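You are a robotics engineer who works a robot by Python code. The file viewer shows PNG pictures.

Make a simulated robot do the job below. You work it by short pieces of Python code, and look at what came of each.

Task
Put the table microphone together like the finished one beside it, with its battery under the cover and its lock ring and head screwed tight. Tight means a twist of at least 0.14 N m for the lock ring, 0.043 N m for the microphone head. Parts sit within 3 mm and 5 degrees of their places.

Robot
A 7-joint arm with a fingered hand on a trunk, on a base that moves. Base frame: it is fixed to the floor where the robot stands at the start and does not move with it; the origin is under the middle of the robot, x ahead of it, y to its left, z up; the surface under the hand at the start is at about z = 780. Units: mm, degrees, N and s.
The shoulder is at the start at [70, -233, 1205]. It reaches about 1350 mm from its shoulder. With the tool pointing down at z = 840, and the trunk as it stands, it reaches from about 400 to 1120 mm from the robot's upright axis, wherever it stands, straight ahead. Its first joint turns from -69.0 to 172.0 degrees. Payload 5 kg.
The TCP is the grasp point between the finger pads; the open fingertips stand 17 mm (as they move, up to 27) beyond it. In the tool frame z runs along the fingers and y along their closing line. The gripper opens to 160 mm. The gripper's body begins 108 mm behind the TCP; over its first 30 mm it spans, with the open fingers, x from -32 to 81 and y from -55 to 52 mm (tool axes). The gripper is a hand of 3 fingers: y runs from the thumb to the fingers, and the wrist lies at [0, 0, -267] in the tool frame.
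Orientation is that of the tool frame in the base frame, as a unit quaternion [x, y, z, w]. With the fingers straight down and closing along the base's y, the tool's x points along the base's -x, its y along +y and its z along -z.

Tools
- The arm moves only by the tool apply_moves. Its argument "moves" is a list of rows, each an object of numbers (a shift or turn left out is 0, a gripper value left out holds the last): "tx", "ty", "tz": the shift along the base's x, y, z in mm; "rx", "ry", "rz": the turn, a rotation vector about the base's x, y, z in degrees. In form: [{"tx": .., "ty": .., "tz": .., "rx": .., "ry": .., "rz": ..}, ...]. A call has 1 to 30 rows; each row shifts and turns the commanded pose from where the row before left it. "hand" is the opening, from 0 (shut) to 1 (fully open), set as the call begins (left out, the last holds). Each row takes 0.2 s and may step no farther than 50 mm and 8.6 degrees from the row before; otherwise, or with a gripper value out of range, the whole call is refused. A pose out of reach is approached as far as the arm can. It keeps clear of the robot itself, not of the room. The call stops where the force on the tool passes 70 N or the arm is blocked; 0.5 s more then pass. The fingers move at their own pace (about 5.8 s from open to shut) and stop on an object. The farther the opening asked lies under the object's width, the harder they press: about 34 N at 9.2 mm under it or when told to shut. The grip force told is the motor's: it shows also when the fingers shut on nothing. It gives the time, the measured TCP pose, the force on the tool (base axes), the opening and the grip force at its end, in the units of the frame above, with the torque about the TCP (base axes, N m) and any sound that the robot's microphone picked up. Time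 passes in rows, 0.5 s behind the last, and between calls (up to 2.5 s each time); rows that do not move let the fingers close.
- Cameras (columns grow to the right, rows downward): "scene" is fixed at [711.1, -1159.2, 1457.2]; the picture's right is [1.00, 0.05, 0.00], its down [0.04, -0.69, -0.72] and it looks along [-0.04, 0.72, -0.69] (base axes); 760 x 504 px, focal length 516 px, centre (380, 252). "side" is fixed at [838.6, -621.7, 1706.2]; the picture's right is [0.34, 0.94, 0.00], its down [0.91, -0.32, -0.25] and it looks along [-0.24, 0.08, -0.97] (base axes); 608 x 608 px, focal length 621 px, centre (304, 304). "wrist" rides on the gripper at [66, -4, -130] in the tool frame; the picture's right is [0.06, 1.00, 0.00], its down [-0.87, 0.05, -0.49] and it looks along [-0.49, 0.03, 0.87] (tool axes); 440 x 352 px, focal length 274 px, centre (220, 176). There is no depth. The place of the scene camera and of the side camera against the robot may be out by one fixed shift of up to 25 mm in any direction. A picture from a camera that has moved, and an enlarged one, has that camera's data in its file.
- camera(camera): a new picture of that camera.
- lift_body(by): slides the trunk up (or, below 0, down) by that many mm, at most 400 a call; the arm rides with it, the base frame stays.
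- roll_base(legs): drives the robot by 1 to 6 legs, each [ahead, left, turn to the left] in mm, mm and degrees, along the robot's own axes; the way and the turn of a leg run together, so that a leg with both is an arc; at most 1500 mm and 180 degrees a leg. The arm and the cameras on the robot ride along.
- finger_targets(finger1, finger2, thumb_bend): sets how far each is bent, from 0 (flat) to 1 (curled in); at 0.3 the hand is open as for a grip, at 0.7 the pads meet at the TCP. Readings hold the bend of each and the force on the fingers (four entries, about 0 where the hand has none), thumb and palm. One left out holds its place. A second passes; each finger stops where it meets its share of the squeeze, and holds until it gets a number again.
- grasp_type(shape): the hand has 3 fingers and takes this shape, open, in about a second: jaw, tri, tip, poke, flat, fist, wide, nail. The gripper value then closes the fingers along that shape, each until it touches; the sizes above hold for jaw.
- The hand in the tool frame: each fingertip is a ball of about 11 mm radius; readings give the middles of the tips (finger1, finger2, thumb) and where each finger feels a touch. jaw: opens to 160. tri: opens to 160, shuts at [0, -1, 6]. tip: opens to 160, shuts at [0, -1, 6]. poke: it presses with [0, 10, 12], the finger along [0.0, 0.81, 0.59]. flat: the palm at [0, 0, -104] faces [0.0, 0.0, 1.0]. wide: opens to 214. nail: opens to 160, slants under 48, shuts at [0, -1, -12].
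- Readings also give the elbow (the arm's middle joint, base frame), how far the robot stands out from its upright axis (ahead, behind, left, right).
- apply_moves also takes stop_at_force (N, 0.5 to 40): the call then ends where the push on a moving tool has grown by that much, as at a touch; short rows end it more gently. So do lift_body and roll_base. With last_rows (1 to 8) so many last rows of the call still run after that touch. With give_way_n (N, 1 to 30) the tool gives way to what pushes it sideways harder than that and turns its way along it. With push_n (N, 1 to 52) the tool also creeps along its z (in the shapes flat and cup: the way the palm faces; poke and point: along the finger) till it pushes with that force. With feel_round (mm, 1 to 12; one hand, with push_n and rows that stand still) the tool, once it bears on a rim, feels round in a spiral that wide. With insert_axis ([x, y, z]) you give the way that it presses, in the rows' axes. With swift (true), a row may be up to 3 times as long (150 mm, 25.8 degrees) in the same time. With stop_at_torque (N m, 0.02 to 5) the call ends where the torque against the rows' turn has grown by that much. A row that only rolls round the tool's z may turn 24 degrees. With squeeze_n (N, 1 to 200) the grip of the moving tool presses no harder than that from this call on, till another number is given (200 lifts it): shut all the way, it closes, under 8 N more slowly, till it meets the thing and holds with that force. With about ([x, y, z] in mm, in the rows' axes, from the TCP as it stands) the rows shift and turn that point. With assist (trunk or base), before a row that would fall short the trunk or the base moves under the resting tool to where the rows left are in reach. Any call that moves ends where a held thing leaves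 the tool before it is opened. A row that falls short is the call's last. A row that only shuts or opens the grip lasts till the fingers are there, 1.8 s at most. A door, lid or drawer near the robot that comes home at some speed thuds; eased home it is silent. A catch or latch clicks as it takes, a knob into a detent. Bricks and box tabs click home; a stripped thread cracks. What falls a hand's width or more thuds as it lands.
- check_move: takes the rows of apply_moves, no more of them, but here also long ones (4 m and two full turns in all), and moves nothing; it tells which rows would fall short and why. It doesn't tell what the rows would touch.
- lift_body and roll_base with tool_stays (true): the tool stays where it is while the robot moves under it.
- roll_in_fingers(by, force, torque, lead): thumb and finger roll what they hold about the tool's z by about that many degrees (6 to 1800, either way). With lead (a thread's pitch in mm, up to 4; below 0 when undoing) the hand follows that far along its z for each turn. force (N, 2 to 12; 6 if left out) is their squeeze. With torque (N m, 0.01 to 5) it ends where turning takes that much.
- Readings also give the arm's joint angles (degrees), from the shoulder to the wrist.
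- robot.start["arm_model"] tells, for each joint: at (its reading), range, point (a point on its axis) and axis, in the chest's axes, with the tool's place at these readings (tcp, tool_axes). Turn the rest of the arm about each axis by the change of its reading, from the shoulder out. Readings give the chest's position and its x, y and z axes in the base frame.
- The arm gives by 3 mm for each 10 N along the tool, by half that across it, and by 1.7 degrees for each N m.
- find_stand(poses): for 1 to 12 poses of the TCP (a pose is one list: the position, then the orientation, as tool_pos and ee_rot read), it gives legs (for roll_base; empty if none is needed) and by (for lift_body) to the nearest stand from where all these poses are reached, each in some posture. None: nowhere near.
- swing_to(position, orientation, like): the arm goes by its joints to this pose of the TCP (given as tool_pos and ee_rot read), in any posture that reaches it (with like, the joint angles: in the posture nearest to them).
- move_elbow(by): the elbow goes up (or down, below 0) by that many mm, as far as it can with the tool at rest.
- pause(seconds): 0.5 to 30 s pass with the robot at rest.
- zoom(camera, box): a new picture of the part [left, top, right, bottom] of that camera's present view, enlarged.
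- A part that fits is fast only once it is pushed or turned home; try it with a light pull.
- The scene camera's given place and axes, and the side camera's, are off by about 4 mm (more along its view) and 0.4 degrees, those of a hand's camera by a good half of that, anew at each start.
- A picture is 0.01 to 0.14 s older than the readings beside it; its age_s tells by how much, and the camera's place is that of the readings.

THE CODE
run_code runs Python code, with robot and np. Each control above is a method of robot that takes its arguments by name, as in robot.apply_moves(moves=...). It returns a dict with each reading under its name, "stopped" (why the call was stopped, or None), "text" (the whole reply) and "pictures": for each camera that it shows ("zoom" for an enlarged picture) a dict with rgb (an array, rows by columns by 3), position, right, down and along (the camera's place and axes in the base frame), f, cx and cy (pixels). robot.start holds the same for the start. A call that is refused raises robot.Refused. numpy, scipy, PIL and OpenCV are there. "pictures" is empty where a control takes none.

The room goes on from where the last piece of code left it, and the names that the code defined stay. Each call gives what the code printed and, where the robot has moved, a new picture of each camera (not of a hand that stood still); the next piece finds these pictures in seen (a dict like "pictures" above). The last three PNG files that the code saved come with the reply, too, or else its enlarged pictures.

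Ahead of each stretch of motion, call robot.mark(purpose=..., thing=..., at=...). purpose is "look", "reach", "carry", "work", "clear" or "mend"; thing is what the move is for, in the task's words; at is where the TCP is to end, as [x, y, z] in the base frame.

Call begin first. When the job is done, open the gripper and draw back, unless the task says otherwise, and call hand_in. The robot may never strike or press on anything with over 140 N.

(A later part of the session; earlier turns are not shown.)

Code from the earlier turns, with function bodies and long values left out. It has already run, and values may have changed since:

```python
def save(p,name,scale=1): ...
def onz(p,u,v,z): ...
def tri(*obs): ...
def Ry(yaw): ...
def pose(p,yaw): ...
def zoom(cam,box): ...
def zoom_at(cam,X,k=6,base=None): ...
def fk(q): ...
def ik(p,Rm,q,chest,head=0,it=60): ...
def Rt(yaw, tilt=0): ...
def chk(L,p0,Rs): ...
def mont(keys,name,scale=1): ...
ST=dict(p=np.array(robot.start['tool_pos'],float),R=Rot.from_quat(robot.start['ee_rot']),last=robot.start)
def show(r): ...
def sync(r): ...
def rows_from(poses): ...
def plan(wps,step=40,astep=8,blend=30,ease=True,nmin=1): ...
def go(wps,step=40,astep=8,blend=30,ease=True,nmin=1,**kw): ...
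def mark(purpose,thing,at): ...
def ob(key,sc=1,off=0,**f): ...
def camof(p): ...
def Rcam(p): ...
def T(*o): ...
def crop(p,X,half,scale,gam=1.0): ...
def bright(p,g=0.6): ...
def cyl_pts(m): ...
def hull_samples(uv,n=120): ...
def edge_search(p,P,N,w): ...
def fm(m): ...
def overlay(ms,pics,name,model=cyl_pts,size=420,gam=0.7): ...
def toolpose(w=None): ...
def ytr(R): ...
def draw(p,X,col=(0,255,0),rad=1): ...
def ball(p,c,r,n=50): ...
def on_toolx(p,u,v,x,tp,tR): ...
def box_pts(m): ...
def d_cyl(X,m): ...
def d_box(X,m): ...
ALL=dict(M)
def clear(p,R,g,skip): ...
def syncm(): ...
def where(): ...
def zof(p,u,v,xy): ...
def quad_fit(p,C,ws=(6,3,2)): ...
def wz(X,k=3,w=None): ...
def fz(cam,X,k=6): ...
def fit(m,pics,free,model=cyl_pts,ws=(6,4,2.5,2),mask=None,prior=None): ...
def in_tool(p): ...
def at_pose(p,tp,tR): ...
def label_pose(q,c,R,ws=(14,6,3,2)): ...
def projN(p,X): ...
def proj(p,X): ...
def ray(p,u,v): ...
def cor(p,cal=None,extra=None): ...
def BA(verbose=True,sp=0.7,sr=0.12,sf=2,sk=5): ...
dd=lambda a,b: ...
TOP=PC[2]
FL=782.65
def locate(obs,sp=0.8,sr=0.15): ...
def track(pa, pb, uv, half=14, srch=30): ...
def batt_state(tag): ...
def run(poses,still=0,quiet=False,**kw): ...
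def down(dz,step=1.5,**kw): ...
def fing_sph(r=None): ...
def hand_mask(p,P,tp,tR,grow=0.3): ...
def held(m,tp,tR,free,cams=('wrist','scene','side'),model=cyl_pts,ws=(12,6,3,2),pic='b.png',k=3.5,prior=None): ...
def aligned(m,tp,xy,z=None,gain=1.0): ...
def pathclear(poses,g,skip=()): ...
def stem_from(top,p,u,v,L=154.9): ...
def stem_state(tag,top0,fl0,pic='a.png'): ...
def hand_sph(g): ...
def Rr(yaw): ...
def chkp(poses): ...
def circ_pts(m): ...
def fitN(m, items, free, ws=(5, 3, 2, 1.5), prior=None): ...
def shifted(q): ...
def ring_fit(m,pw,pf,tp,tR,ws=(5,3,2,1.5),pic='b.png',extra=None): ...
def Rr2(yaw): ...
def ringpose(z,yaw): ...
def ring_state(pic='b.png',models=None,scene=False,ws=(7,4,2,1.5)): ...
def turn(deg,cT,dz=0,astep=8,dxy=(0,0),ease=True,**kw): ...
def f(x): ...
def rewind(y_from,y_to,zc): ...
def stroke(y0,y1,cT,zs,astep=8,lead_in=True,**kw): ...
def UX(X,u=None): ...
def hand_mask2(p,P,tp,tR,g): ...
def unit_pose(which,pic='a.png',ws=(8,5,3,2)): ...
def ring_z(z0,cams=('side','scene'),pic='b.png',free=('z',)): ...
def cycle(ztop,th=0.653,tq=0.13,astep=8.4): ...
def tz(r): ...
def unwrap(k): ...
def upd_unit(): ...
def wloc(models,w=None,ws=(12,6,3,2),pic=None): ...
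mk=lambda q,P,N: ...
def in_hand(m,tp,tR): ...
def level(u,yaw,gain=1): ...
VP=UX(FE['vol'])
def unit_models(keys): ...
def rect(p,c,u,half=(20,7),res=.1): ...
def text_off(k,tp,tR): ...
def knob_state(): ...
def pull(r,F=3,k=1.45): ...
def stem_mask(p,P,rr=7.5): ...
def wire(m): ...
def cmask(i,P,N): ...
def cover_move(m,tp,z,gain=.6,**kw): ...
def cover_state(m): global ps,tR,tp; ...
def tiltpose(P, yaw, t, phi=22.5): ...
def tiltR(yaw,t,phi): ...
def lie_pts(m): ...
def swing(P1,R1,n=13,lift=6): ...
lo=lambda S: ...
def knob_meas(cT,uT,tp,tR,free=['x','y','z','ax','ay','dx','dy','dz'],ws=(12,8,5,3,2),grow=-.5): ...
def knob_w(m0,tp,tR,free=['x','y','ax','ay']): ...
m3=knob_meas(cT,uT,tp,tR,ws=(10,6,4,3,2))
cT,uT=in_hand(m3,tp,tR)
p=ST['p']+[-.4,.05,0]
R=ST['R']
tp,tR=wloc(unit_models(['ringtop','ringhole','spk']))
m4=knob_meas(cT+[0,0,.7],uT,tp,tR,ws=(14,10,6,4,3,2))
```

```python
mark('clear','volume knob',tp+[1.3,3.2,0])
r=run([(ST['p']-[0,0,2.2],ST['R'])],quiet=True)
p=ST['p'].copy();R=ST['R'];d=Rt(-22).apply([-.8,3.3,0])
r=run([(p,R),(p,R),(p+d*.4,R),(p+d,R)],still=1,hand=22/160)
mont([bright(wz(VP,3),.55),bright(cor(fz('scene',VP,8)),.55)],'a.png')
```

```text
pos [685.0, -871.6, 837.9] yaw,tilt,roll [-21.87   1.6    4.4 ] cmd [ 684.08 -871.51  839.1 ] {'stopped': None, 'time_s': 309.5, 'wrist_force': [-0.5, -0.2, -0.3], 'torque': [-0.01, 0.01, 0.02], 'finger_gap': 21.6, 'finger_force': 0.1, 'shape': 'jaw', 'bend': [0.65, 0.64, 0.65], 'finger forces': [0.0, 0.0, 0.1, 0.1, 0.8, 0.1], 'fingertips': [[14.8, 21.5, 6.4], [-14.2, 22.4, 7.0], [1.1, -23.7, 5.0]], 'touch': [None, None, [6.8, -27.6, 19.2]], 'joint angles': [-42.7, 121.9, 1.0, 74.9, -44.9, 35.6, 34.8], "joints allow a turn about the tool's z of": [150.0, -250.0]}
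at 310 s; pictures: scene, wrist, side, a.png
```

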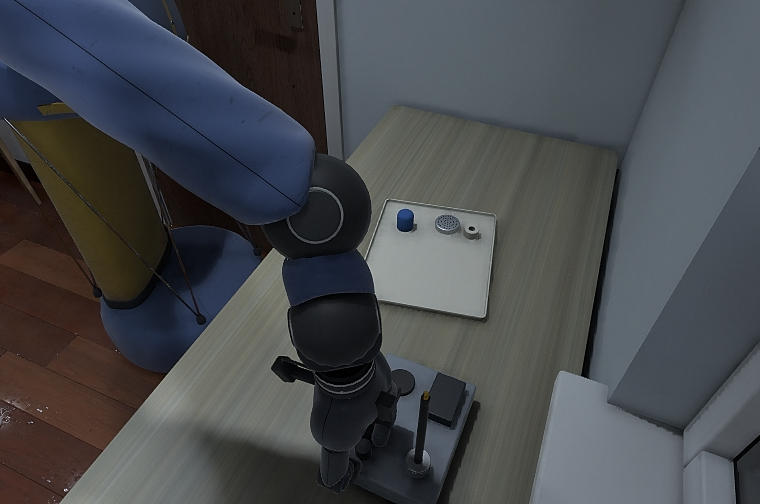

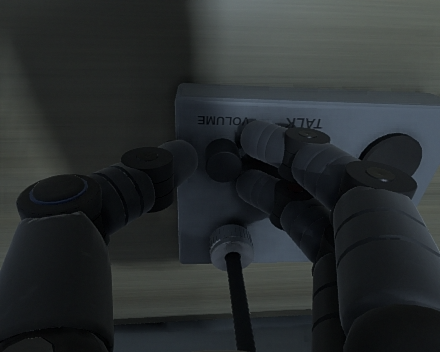

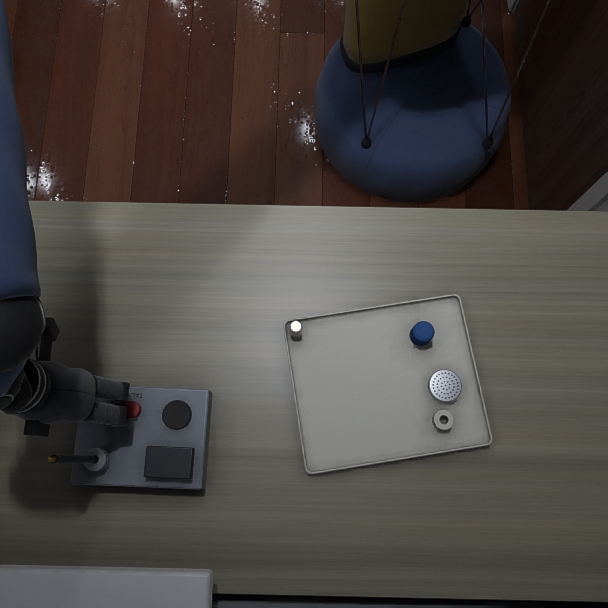

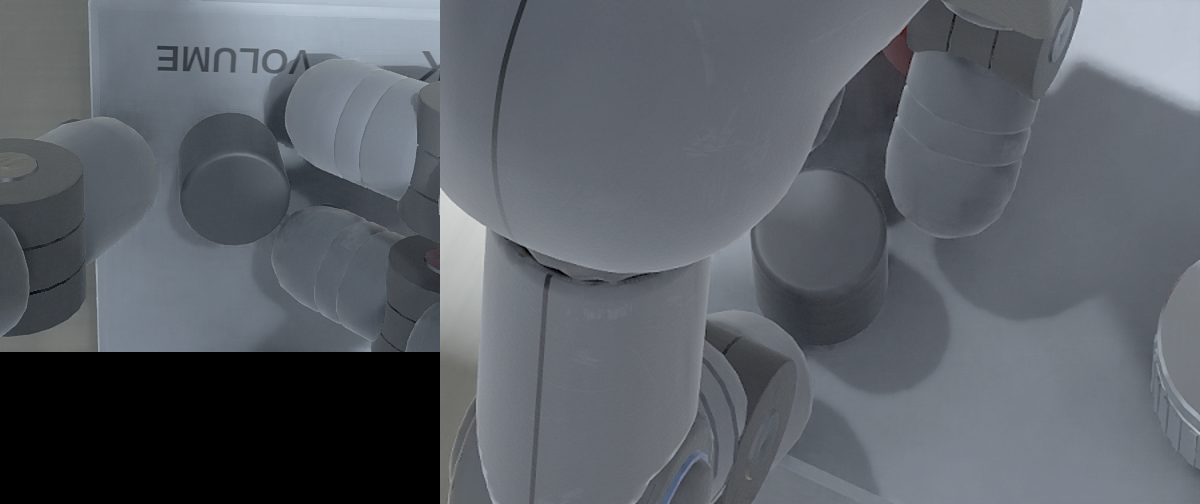

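```python
ALL['u_vol']=dict(x=VP[0],y=VP[1],z=TOP,r=10.42,h=18,f=1.3)
ST['p']=np.array([684.6,-872.2,837.8])
G=ALL['grille'];GP=np.array([G['x'],G['y'],FL]);SP=np.array([ALL['u_spk']['x'],ALL['u_spk']['y'],TOP])
for y in range(-60,41,10):
    R=Rt(y);print(y,clear(GP+[0,0,19]-R.apply([0,2,0]),R,58,('grille','tray','floor')),[clear(SP+[0,0,19.5]-R.apply([0,2,0]),R,g,('unit','u_spk')) for g in(42,52)])
```

```text
-60 (3, 'holder') [(-3, 'u_batt'), (-5, 'u_batt')]
-50 (1, 'rim1') [(1, 'u_batt'), (-1, 'u_batt')]
-40 (0, 'rim1') [(4, 'u_red'), (1, 'u_red')]
-30 (-1, 'rim1') [(2, 'u_red'), (-2, 'u_red')]
-20 (0, 'rim1') [(2, 'u_red'), (-2, 'u_red')]
-10 (1, 'rim1') [(4, 'u_red'), (1, 'u_red')]
0 (0, 'rim1') [(9, 'u_red'), (6, 'u_red')]
10 (-1, 'rim1') [(11, 'u_batt'), (9, 'u_batt')]
20 (0, 'rim1') [(6, 'u_batt'), (3, 'u_batt')]
30 (1, 'holder') [(2, 'u_batt'), (-1, 'u_batt')]
40 (-7, 'holder') [(-1, 'u_batt'), (-5, 'u_batt')]
at 310 s; pictures: none, as the robot has not moved
```

```python
Rg=Rt(-6);gT=np.array([0,1.7,19.]);pg=GP-Rg.apply(gT);print(clear(pg,Rg,53,('tray','floor')),clear(pg,Rg,53,('tray','floor','grille')))
mark('clear','volume knob',ST['p']+[0,0,26])
r=go([(ST['p']+[0,0,26],None)],step=13,quiet=True)
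poses=plan([(ST['p']+[-6,14,16],None),(np.array([715,-720,885.]),Rt(-16)),(pg+[-4,-14,45],Rg),(pg+[0,0,19],Rg)],step=42,blend=22);print(pathclear(poses,53),chkp(poses))
mark('reach','speaker grille',pg)
r=run(poses,hand=53/160)
k5=held(dict(ALL['u_vol'],z=TOP+1,h=17,ax=0,ay=0),*toolpose(),['x','y','z','ax','ay'],cams=('scene','side'),ws=(6,4,3,2))
tp,tR=wloc([cyl_pts(G),cyl_pts(ALL['blue'])],pic='a.png');print(tR.inv().apply(GP-tp))
```

```text
(1, 'rim1') (1, 'rim1')
[(28, 'u_vol'), (27, 'u_vol'), (35, 'u_red'), (41, 'u_red'), (46, 'u_spk'), (47, 'unit'), (56, 'unit'), (71, 'tray'), (60, 'rim3'), (62, 'tray'), (49, 'blue'), (38, 'blue'), (36, 'grille'), (20, 'grille'), (14, 'grille')] every row is in reach
pos [813.8, -394.6, 821.8] yaw,tilt,roll [-6.07 -0.22 -0.13] cmd [ 813.98 -396.88  820.65] {'stopped': None, 'time_s': 313.7, 'wrist_force': [-0.3, 0.3, -0.2], 'torque': [-0.03, 0.0, 0.01], 'finger_gap': 53.5, 'finger_force': 0.0, 'shape': 'jaw', 'bend': [0.57, 0.57, 0.56], 'finger forces': [0.0, 0.1, 0.0, 0.0, 0.0, 0.0], 'fingertips': [[14.3, 36.9, 6.4], [-14.9, 36.6, 7.6], [0.6, -38.3, 3.1]], 'joint angles': [-58.7, 143.4, 32.0, 95.4, -50.6, 21.0, 59.5], "joints allow a turn about the tool's z of": [110.0, -230.0]}
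held {'x': 686.47, 'y': -870.8, 'z': 817.88, 'r': 10.42, 'h': 17, 'f': 1.3, 'ax': -0.07, 'ay': 0.22, 'inl': 0.98, 'med': 0.25}
wloc [-0.35 -0.34 -0.85 -0.   -0.22 -0.11] med 0.27 n [57, 24] -> [ 814.72 -395.64  820.28] [-6.03  0.12 -0.28]
[ 0.69  0.57 37.63]
at 314 s; pictures: scene, wrist, side, b.png, a.png
```

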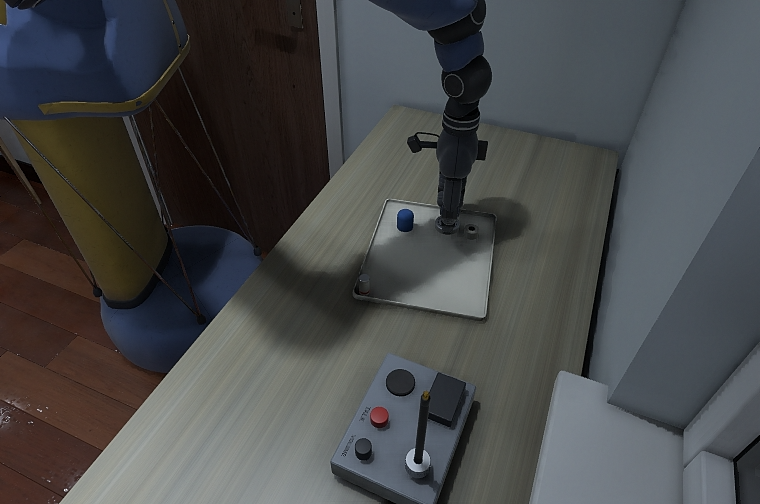

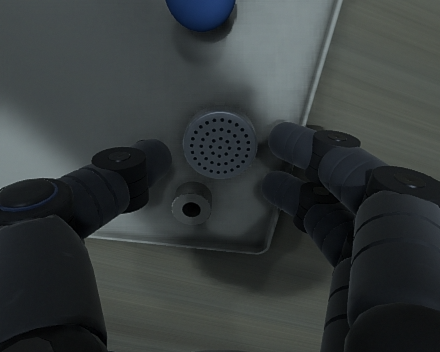

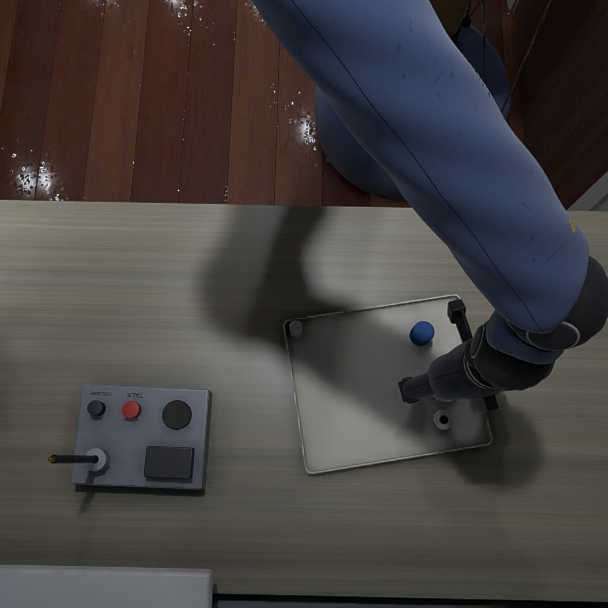

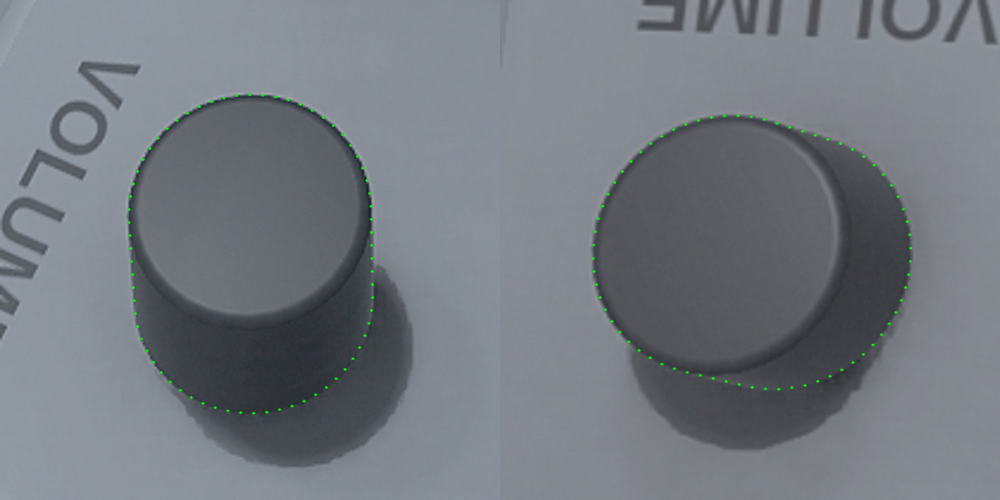

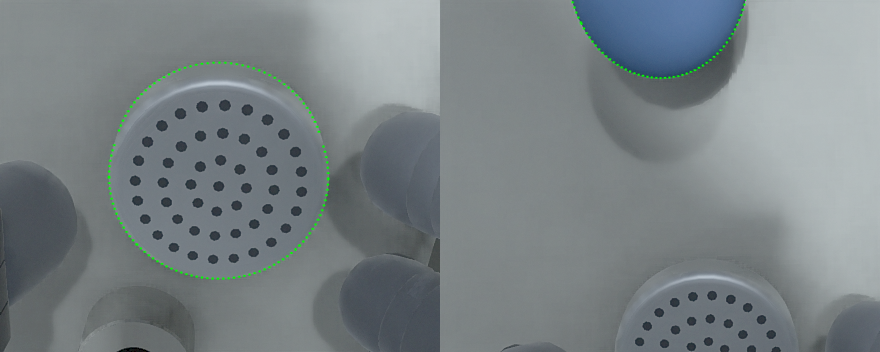

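```python
p=ST['p']+(GP-tR.apply([0,2.0,18.0])-tp)
p0=ST['p'].copy()
r=run([(p0+(p-p0)*np.array([a,a,t]),ST['R']) for a,t in((.6,.2),(1,.47),(1,.72),(1,.9),(1,1))],stop_at_force=4)
tp,tR=wloc([cyl_pts(G)],pic='a.png');print(tR.inv().apply(GP-tp))
```

```text
pos [814.0, -398.7, 802.3] yaw,tilt,roll [-6.07 -0.11 -0.12] cmd [ 813.17 -398.33  802.3 ] {'stopped': "stopped in row 5: the force on the tool changed by as much as was asked; the commanded pose now lies on the row's line, as far along as the tool got", 'time_s': 315.4, 'wrist_force': [0.6, 0.0, 0.0], 'torque': [0.01, -0.02, -0.03], 'finger_gap': 53.4, 'finger_force': 0.2, 'shape': 'jaw', 'bend': [0.57, 0.57, 0.56], 'finger forces': [0.0, 0.3, 0.0, 0.1, 0.0, 0.1], 'fingertips': [[14.3, 36.9, 6.4], [-15.2, 36.8, 5.9], [0.6, -38.3, 3.1]], 'joint angles': [-60.0, 143.3, 31.8, 95.1, -49.4, 20.0, 59.5], "joints allow a turn about the tool's z of": [110.0, -230.0], 'stopped in row 5': "the force on the tool changed by as much as was asked; the commanded pose now lies on the row's line, as far along as the tool got"}
wloc [-0.01 -0.38 -1.04 -0.01  0.    0.  ] med 0.09 n [53] -> [ 814.05 -397.72  801.53] [-5.94  0.02  0.08]
[ 0.16  2.5  18.88]
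at 315 s; pictures: scene, wrist, side, a.png
```

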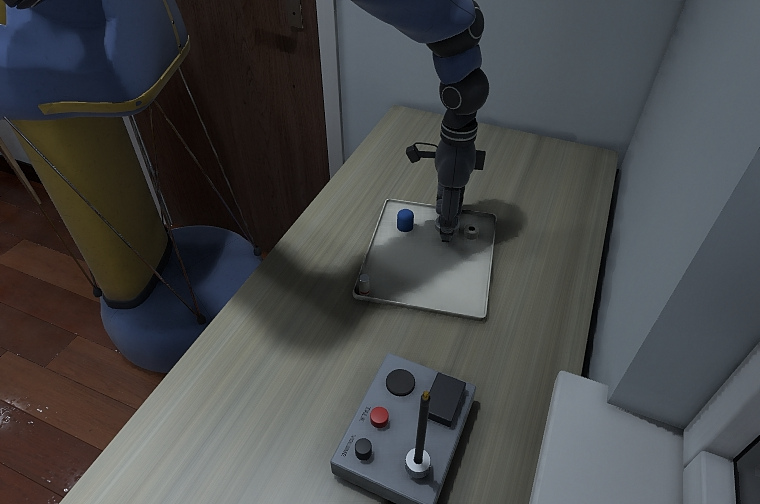

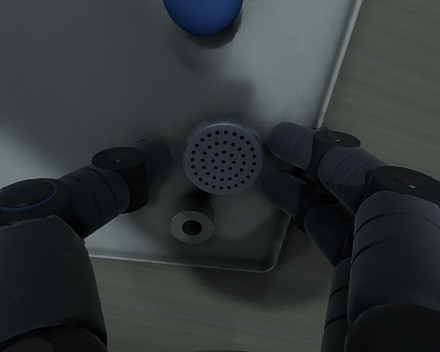

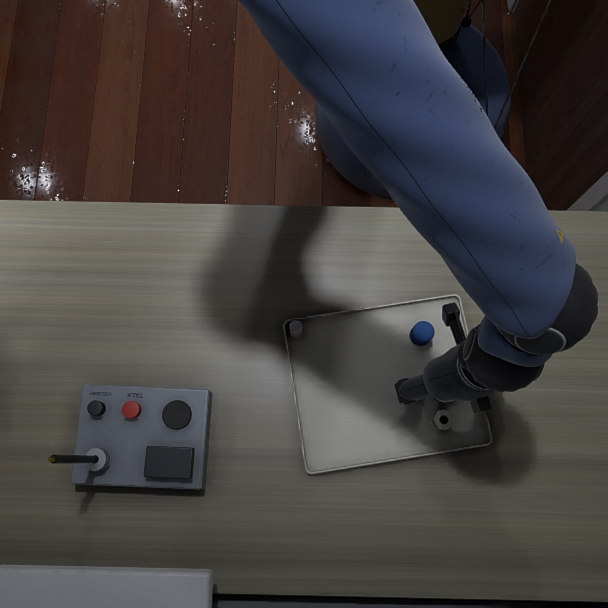

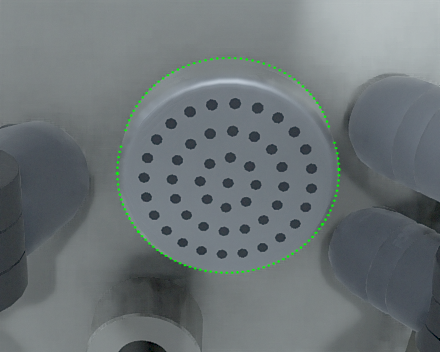

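```python
r=run([(ST['p']+[0,.6,-1.0],ST['R'])],still=4,hand=0,squeeze_n=12)
mont([bright(wz(GP+[0,0,6],2.6),.6),bright(cor(fz('scene',GP,12)),.6)],'a.png')
```

```text
pos [813.9, -398.7, 802.0] yaw,tilt,roll [-6.07 -0.11 -0.12] cmd [ 813.17 -397.73  801.3 ] {'stopped': None, 'time_s': 316.8, 'wrist_force': [0.9, -0.4, 2.2], 'mean force': [-0.15, 0.52, 1.86], 'torque': [0.03, 0.0, 0.01], 'finger_gap': 39.4, 'finger_force': 4.8, 'shape': 'jaw', 'bend': [0.61, 0.61, 0.6], 'finger forces': [1.8, 2.3, 0.0, 0.0, 4.1, 0.0], 'fingertips': [[15.2, 29.1, 5.5], [-15.1, 30.2, 6.0], [0.0, -32.2, 4.3]], 'touch': [[10.0, 21.9, 9.9], [-11.9, 24.2, 10.7], [-0.3, -22.6, 9.7]], 'joint angles': [-60.1, 143.3, 31.8, 95.1, -49.4, 20.0, 59.5], "joints allow a turn about the tool's z of": [110.0, -230.0]}
at 317 s; pictures: scene, wrist, side, a.png
```

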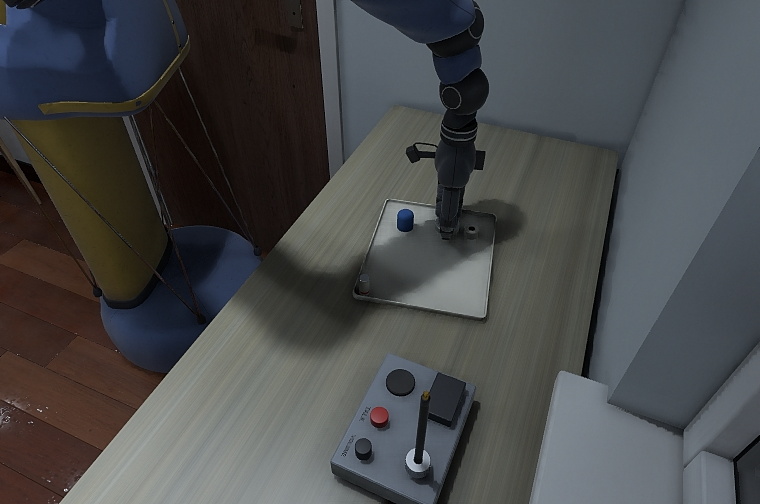

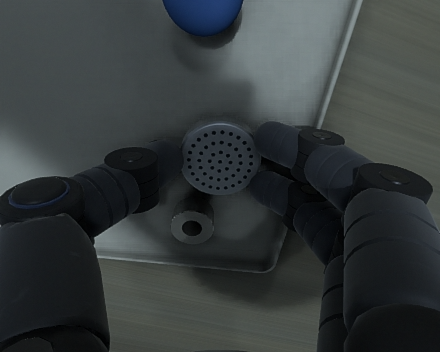

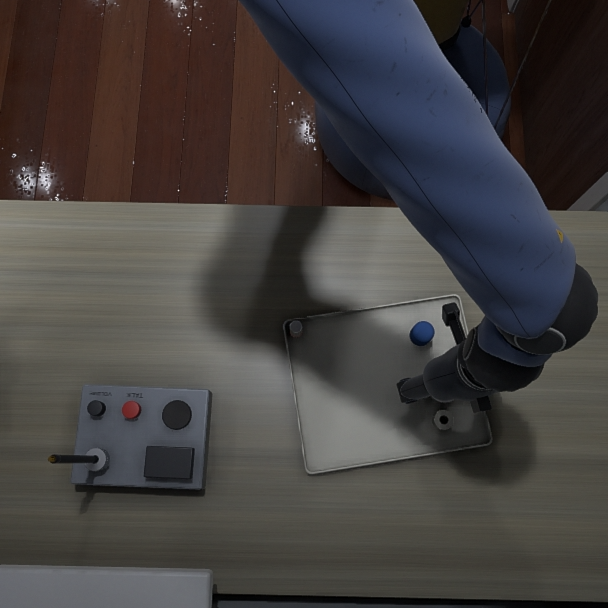

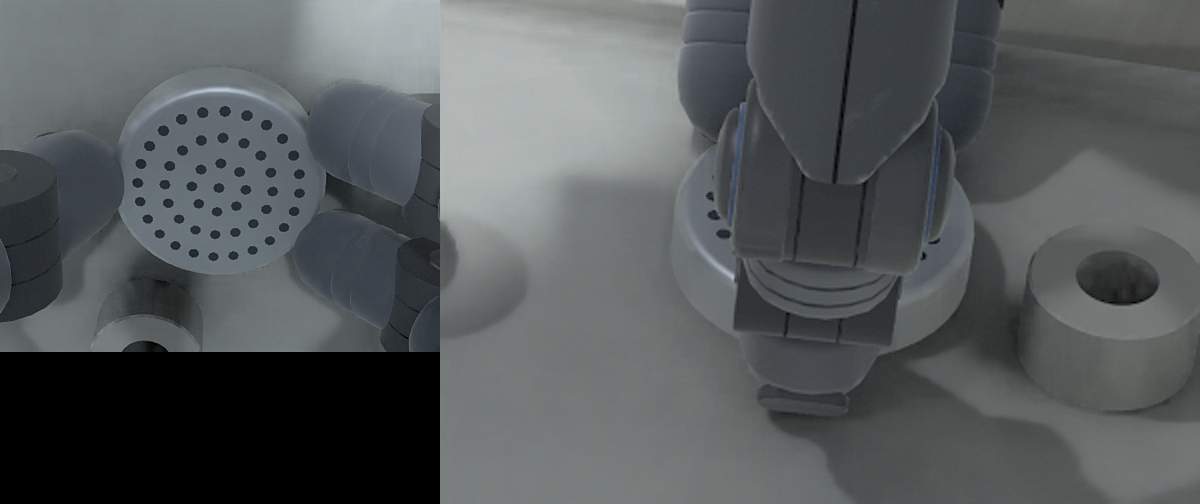

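```python
mark('carry','speaker grille',SP+[0,0,26])
r=run([(ST['p']+[0,0,d],ST['R']) for d in(.7,2,4,6.5)],still=1)
tp,tR=toolpose();tp=(tp+np.array(r['tool_pos']))/2
gm=held(dict(G,z=FL+5,ax=0,ay=0),tp,tR,['x','y','z'],cams=('wrist',),ws=(12,8,5,3,2),k=2.6);print(in_hand(gm,tp,tR))
mont([bright(wz(GP+[0,0,10],2.6),.6),bright(cor(fz('scene',GP,12)),.6)],'a.png')
```

```text
pos [813.5, -395.8, 808.2] yaw,tilt,roll [-5.96 -0.11 -0.12] cmd [ 813.17 -397.73  807.8 ] {'stopped': None, 'time_s': 318.3, 'wrist_force': [-0.3, -0.8, 0.9], 'torque': [-0.01, -0.03, 0.02], 'finger_gap': 32.7, 'finger_force': 5.4, 'shape': 'jaw', 'bend': [0.63, 0.63, 0.62], 'finger forces': [0.4, 0.4, 0.0, 0.1, 0.7, 0.0], 'fingertips': [[15.0, 24.3, 6.1], [-15.1, 24.2, 6.0], [0.1, -26.8, 4.2]], 'touch': [[9.9, 21.7, 16.2], [-11.3, 20.2, 13.8], [-0.1, -21.9, 14.0]], 'joint angles': [-59.6, 143.4, 31.8, 95.2, -49.7, 20.4, 59.5], "joints allow a turn about the tool's z of": [110.0, -230.0]}
held {'x': 823.93, 'y': -396.67, 'z': 767.47, 'r': 23.85, 'h': 11.1, 'f': 2, 'inl': 0.57, 'med': 0.5, 'ax': 0, 'ay': 0}
(array([-10.23,   0.79,  40.96]), array([ 0., -0., -1.]))
at 318 s; pictures: scene, wrist, side, b.png, a.png
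```

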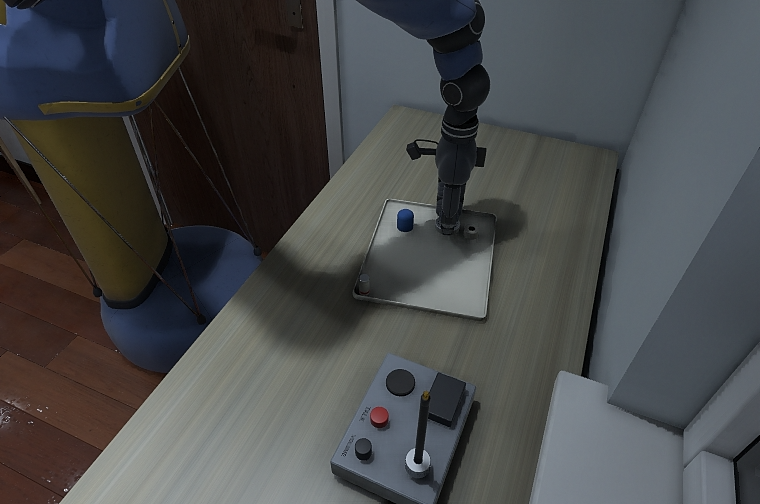

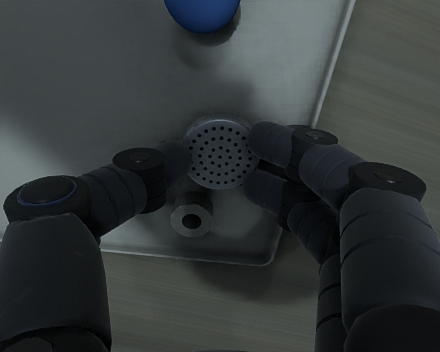

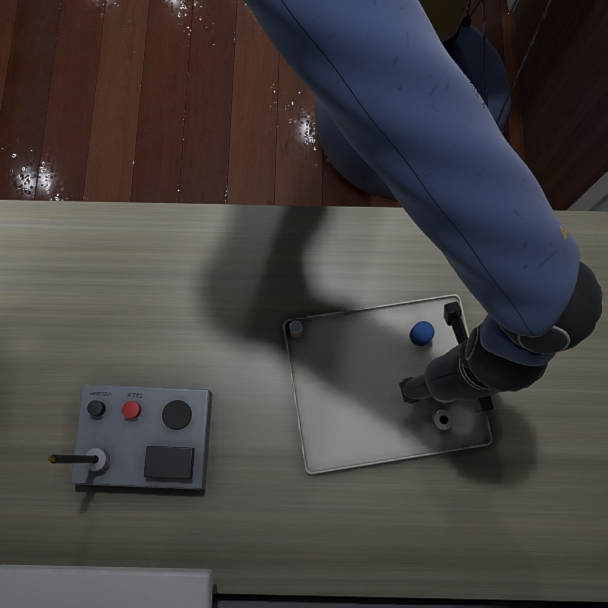

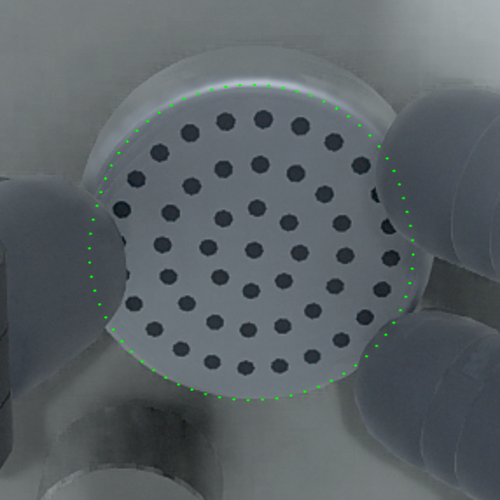

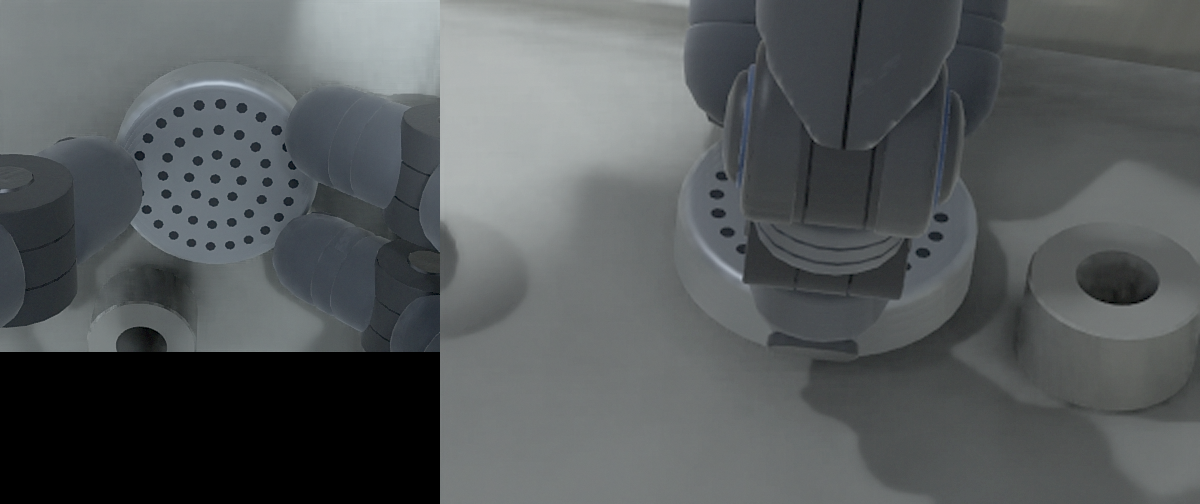

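```python
mark('mend','speaker grille',GP+[0,0,19])
r=go([(ST['p']+[0,0,16],None)],step=10,hand=60/160,quiet=True)
r=robot.grasp_type(shape='nail');ST['last']=r;show(r)
r=run([],still=1,hand=52/160,squeeze_n=12)
while r['finger_gap']>55: r=run([],still=1,hand=52/160)
tp,tR=toolpose()
mont([bright(wz(tp,1.6),.6),bright(cor(fz('scene',tp,8)),.6),bright(cor(fz('side',tp,6)),.6)],'a.png')
```

```text
pos [814.2, -397.2, 823.8] yaw,tilt,roll [-6.07 -0.22 -0.13] cmd [ 813.17 -397.73  823.8 ] {'stopped': None, 'time_s': 320.1, 'wrist_force': [-0.2, 0.1, 0.3], 'torque': [-0.01, 0.03, -0.02], 'finger_gap': 158.6, 'finger_force': 0.0, 'shape': 'nail', 'bend': [0.31, 0.31, 0.32], 'finger forces': [0.0, 0.1, 0.0, 0.0, 0.0, 0.0], 'fingertips': [[15.3, 88.8, 6.7], [-14.3, 89.2, 6.3], [-0.9, -90.5, 4.7]], 'joint angles': [-58.3, 143.3, 31.8, 95.5, -50.4, 21.2, 59.4]}
pos [814.2, -397.2, 823.8] yaw,tilt,roll [-6.07 -0.22 -0.13] cmd [ 813.17 -397.73  823.8 ] {'stopped': None, 'time_s': 322.8, 'wrist_force': [-0.4, -0.4, 0.3], 'mean force': [-0.19, 0.04, 0.01], 'torque': [0.0, -0.02, -0.02], 'finger_gap': 52.5, 'finger_force': 0.0, 'shape': 'nail', 'bend': [0.6, 0.61, 0.44], 'finger forces': [0.0, 0.0, 0.1, 0.1, 0.0, 0.1], 'fingertips': [[14.7, 36.2, -8.8], [-15.4, 35.8, -9.0], [0.1, -37.8, -8.2]], 'joint angles': [-58.3, 143.3, 31.8, 95.5, -50.4, 21.2, 59.4], "joints allow a turn about the tool's z of": [120.0, -230.0]}
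at 323 s; pictures: scene, wrist, side, a.png
```

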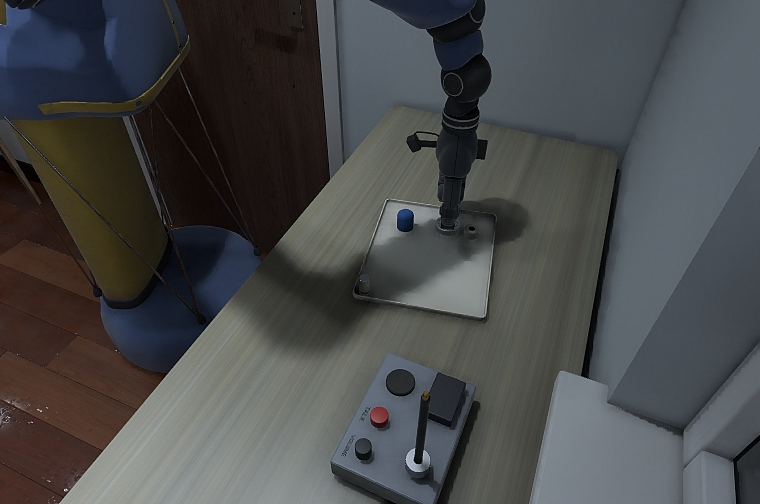

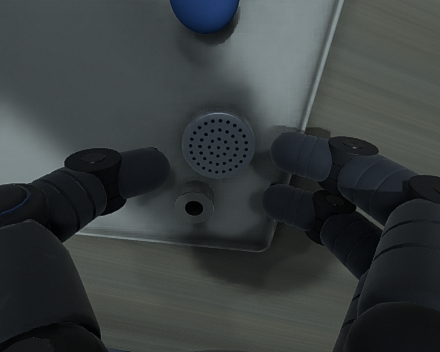

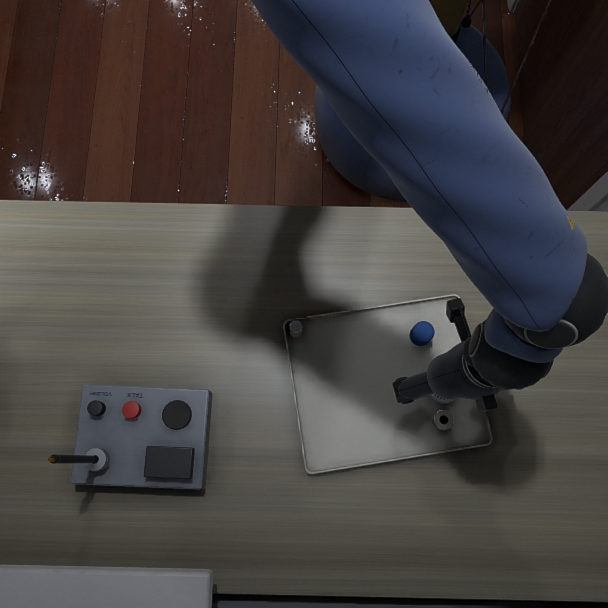

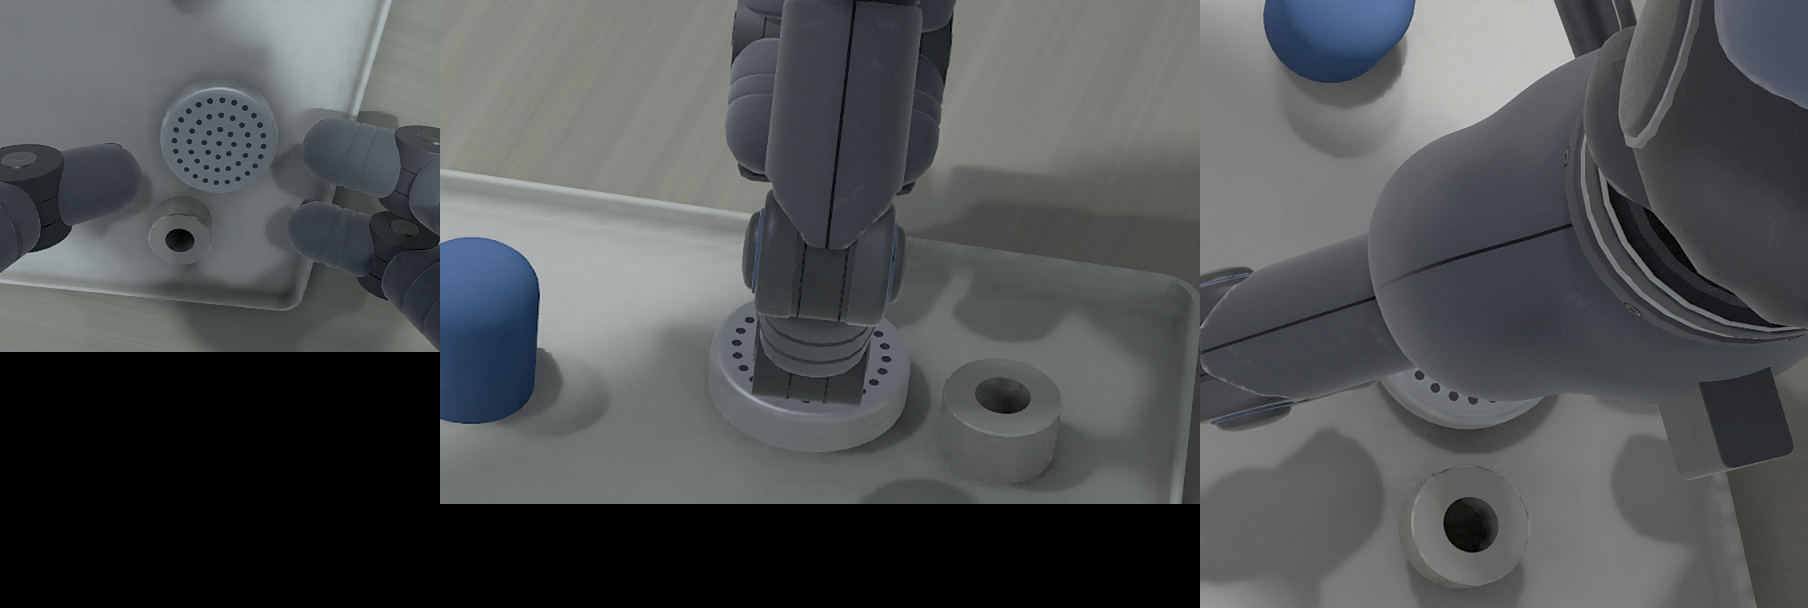

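```python
w=robot.camera(camera='wrist')['pictures']['wrist'];tp,tR=toolpose(w);W=at_pose(w,tp,tR)
def tool_at_x(p,u,v,x):
    o,d=ray(p,u,v);o=tR.inv().apply(o-tp);d=tR.inv().apply(d);return o+d*(x-o[0])/d[0]
print('thumb joint',[tool_at_x(W,93,158,x) for x in(11,13,15)]);print('f1 joint',[tool_at_x(W,355,142,x) for x in(25,26.5,28)])
print('jaw: thumb',[tool_at_x(W,119,157,x) for x in(11,13,15)],'f1',[tool_at_x(W,333,136,x) for x in(25,26.5,28)])
qs=[at_pose(wz(tp+tR.apply(X),6,w),tp,tR) for X in([0,-34,-4],[15,32,-4])]
mont([draw(bright(q,.5),tp+tR.apply([[x,y,z] for x in(X0+7,) for y in Y0+np.array([0,5,10])*s for z in(3,)]),rad=1.2) for q,X0,Y0,s in zip(qs,(0,15),(-37.8,36),(1,-1))],'a.png',1.6)
mont([bright(cor(fz('scene',tp+tR.apply([0,30,-3]),24)),.5)],'b.png',1.2)
```

```text
thumb joint [array([ 11.  , -59.96, -17.39]), array([ 13.  , -58.06, -21.32]), array([ 15.  , -56.17, -25.24])]
f1 joint [array([ 25.  ,  62.23, -14.43]), array([ 26.5 ,  60.04, -18.38]), array([ 28.  ,  57.85, -22.34])]
jaw: thumb [array([ 11.  , -48.63, -14.92]), array([ 13.  , -47.11, -18.93]), array([ 15.  , -45.6 , -22.94])] f1 [array([25.  , 54.15, -7.95]), array([ 26.5 ,  52.23, -12.12]), array([ 28.  ,  50.3 , -16.29])]
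at 323 s; pictures: a.png, b.png
```

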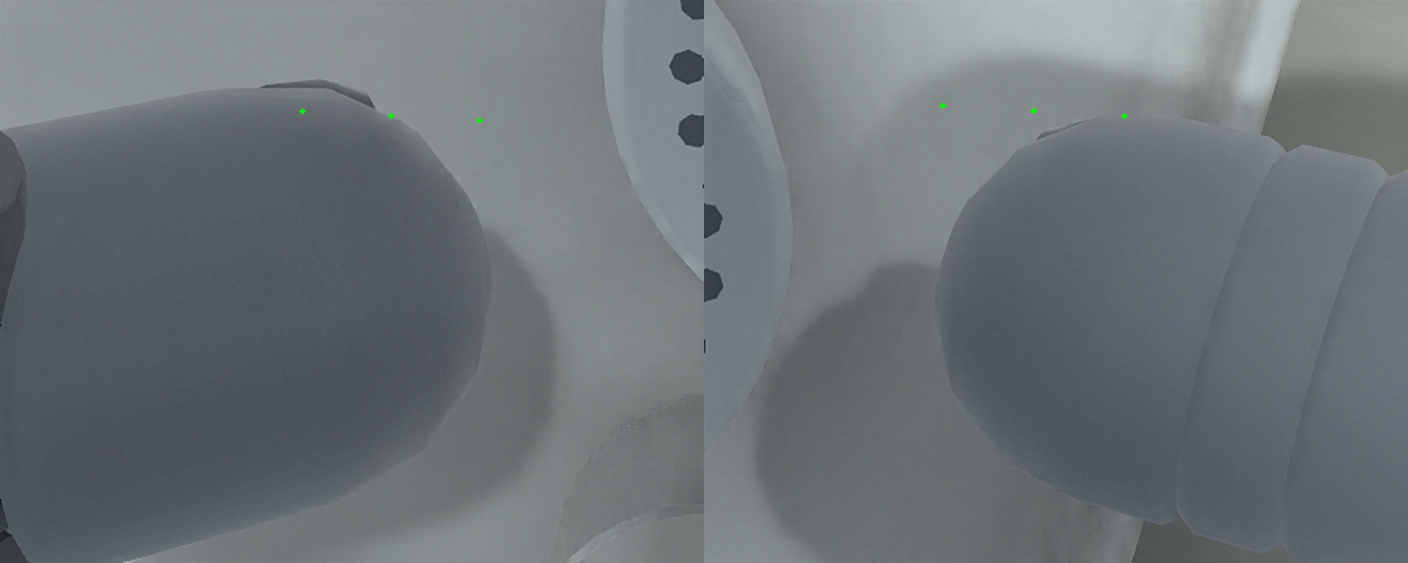

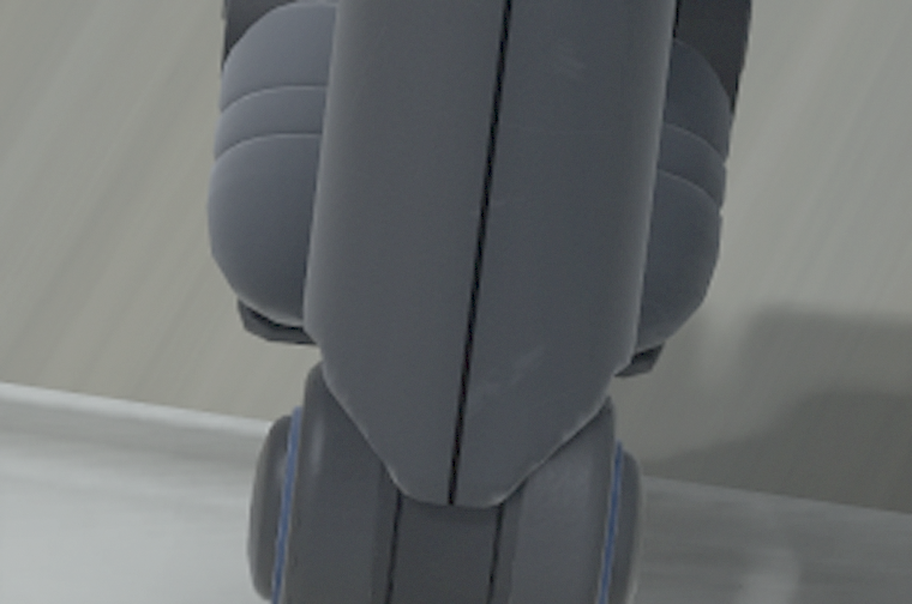

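```python
tp,tR=wloc([cyl_pts(G)],pic='a.png');print(tR.inv().apply(GP-tp))
p=ST['p']+(GP-tR.apply([0,1.8,1.0])-tp);p0=ST['p'].copy()
r=run([(p0+(p-p0)*np.array([a,a,t]),ST['R']) for a,t in((.4,.12),(.8,.25),(1,.38),(1,.5),(1,.62),(1,.73),(1,.82),(1,.89),(1,.94),(1,.97),(1,1))],stop_at_force=3.5,hand=49/160)
tp,tR=wloc([cyl_pts(G)],pic='a.png');print(tR.inv().apply(GP-tp))
```

```text
wloc [-0.22  2.06 -1.01  0.03  0.   -0.  ] med 0.12 n [52] -> [ 813.83 -394.69  822.61] [-6.   -0.04 -0.18]
[-0.41 -0.34 39.97]
pos [813.0, -399.2, 785.1] yaw,tilt,roll [-6.07 -0.22 -0.13] cmd [ 813.3  -400.02  784.84] {'stopped': None, 'time_s': 325.3, 'wrist_force': [0.0, 0.4, -0.4], 'torque': [-0.02, 0.02, -0.02], 'finger_gap': 49.1, 'finger_force': 0.0, 'shape': 'nail', 'bend': [0.61, 0.62, 0.46], 'finger forces': [0.0, 0.1, 0.0, 0.0, 0.1, 0.1], 'fingertips': [[15.3, 35.5, -11.3], [-14.9, 34.8, -10.4], [0.0, -36.9, -12.7]], 'joint angles': [-61.4, 143.5, 31.4, 94.6, -48.4, 19.3, 59.5], "joints allow a turn about the tool's z of": [110.0, -230.0]}
wloc [-0.01  2.22 -0.75  0.01  0.    0.  ] med 0.01 n [51] -> [ 813.66 -397.28  784.56] [-5.92 -0.07 -0.11]
[-0.27  2.12  1.9 ]
at 325 s; pictures: scene, wrist, side, a.png
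```

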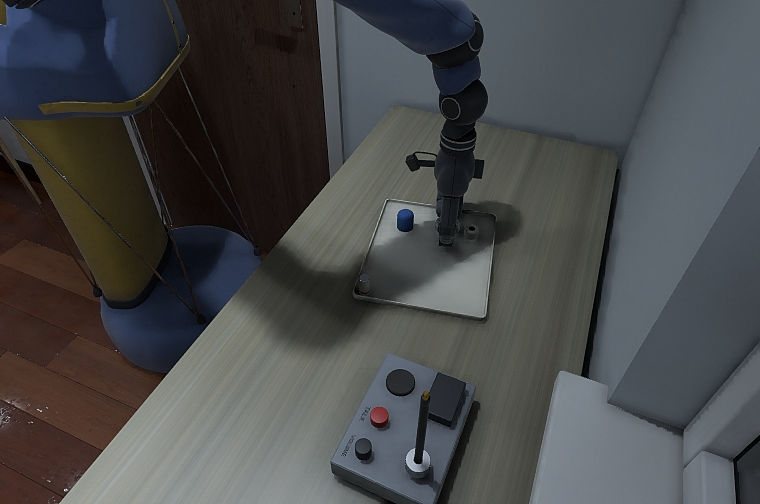

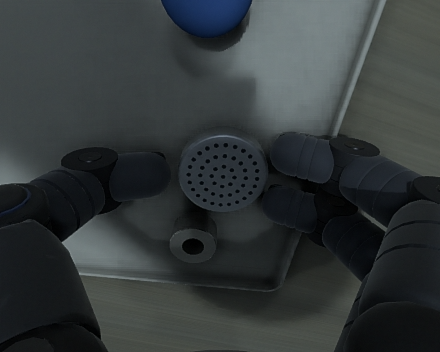

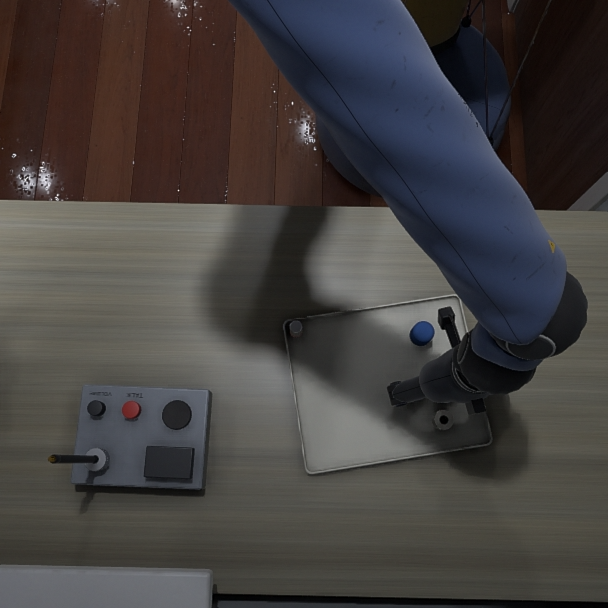

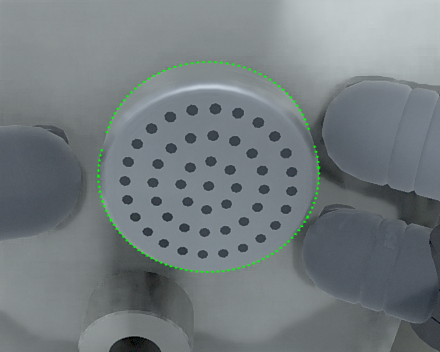

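```python
p0=ST['p'].copy()
r=run([(p0+np.array(d),ST['R']) for d in([0,-1.2,-.8],[-.1,-2.2,-1.8],[-.1,-2.4,-3.0])],still=2)
tp,tR=wloc([cyl_pts(G)],pic='a.png');print(tR.inv().apply(GP-tp))
```

```text
pos [814.2, -402.4, 784.1] yaw,tilt,roll [-5.96 -0.11 -0.01] cmd [ 813.2  -402.42  781.84] {'stopped': None, 'time_s': 326.4, 'wrist_force': [0.4, 1.3, 4.6], 'mean force': [-0.36, 0.7, 3.72], 'torque': [0.11, -0.02, 0.03], 'finger_gap': 49.1, 'finger_force': 0.1, 'shape': 'nail', 'bend': [0.61, 0.62, 0.46], 'finger forces': [2.0, 1.8, 0.0, 0.0, 0.3, 0.0], 'fingertips': [[15.3, 35.5, -11.3], [-14.9, 34.8, -10.4], [0.0, -36.4, -12.7]], 'touch': [[14.3, 30.1, 0.1], [-16.2, 28.9, -0.6], [-4.2, -28.7, 0.2]], 'joint angles': [-61.5, 143.3, 31.3, 94.4, -48.1, 19.4, 59.2], "joints allow a turn about the tool's z of": [110.0, -230.0]}
wloc [ 0.32  0.17  0.87  0.   -0.01 -0.  ] med 0.41 n [14] -> [ 814.51 -402.6   784.83] [-5.97 -0.06 -0.06]
[1.12 7.33 2.18]
at 326 s; pictures: scene, wrist, side, a.png
```

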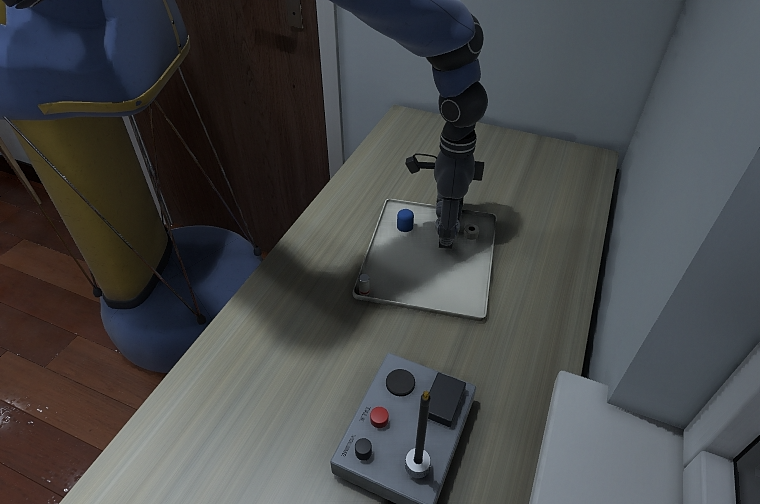

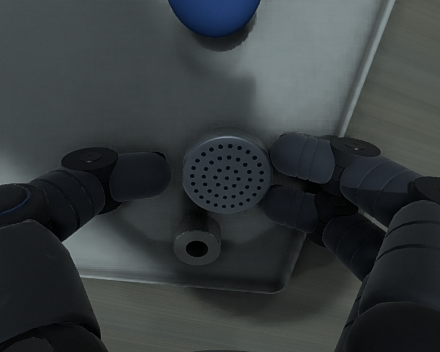

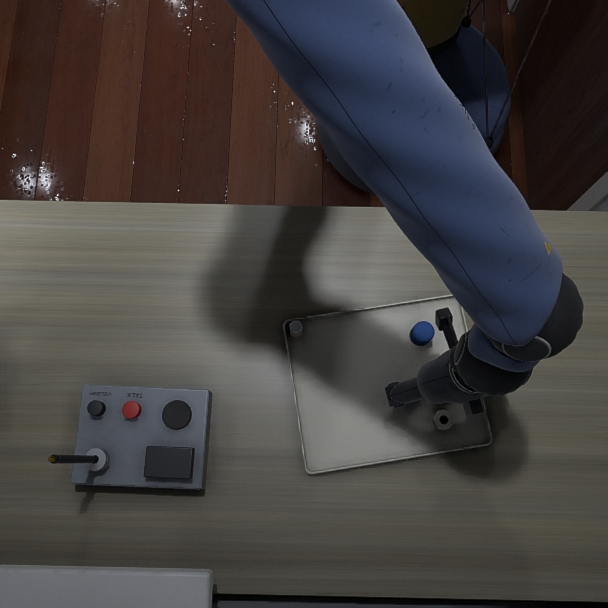

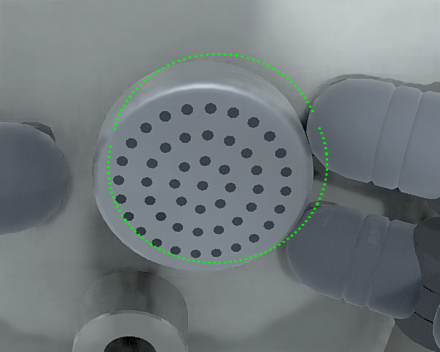

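```python
r=run([],still=6,hand=0,squeeze_n=6)
mont([bright(wz(GP+[0,-4,6],2.4),.6)],'a.png',1.6)
```

```text
pos [813.8, -402.2, 783.6] yaw,tilt,roll [-6.07 -0.22 -0.13] cmd [ 813.2  -402.42  781.84] {'stopped': None, 'time_s': 328.4, 'wrist_force': [0.1, 0.0, 2.0], 'mean force': [0.48, 0.94, 2.97], 'torque': [0.03, 0.02, -0.03], 'finger_gap': 39.4, 'finger_force': 6.8, 'shape': 'nail', 'bend': [0.64, 0.64, 0.51], 'finger forces': [3.2, 3.3, 0.0, 0.1, 5.2, 0.0], 'fingertips': [[14.6, 31.2, -12.0], [-15.5, 31.1, -11.9], [-0.5, -31.3, -12.6]], 'touch': [[11.1, 22.6, -7.8], [-12.3, 25.1, -7.8], [0.9, -21.5, -10.0]], 'joint angles': [-61.5, 143.3, 31.3, 94.4, -48.2, 19.3, 59.3], "joints allow a turn about the tool's z of": [110.0, -230.0]}
at 328 s; pictures: scene, wrist, side, a.png
```

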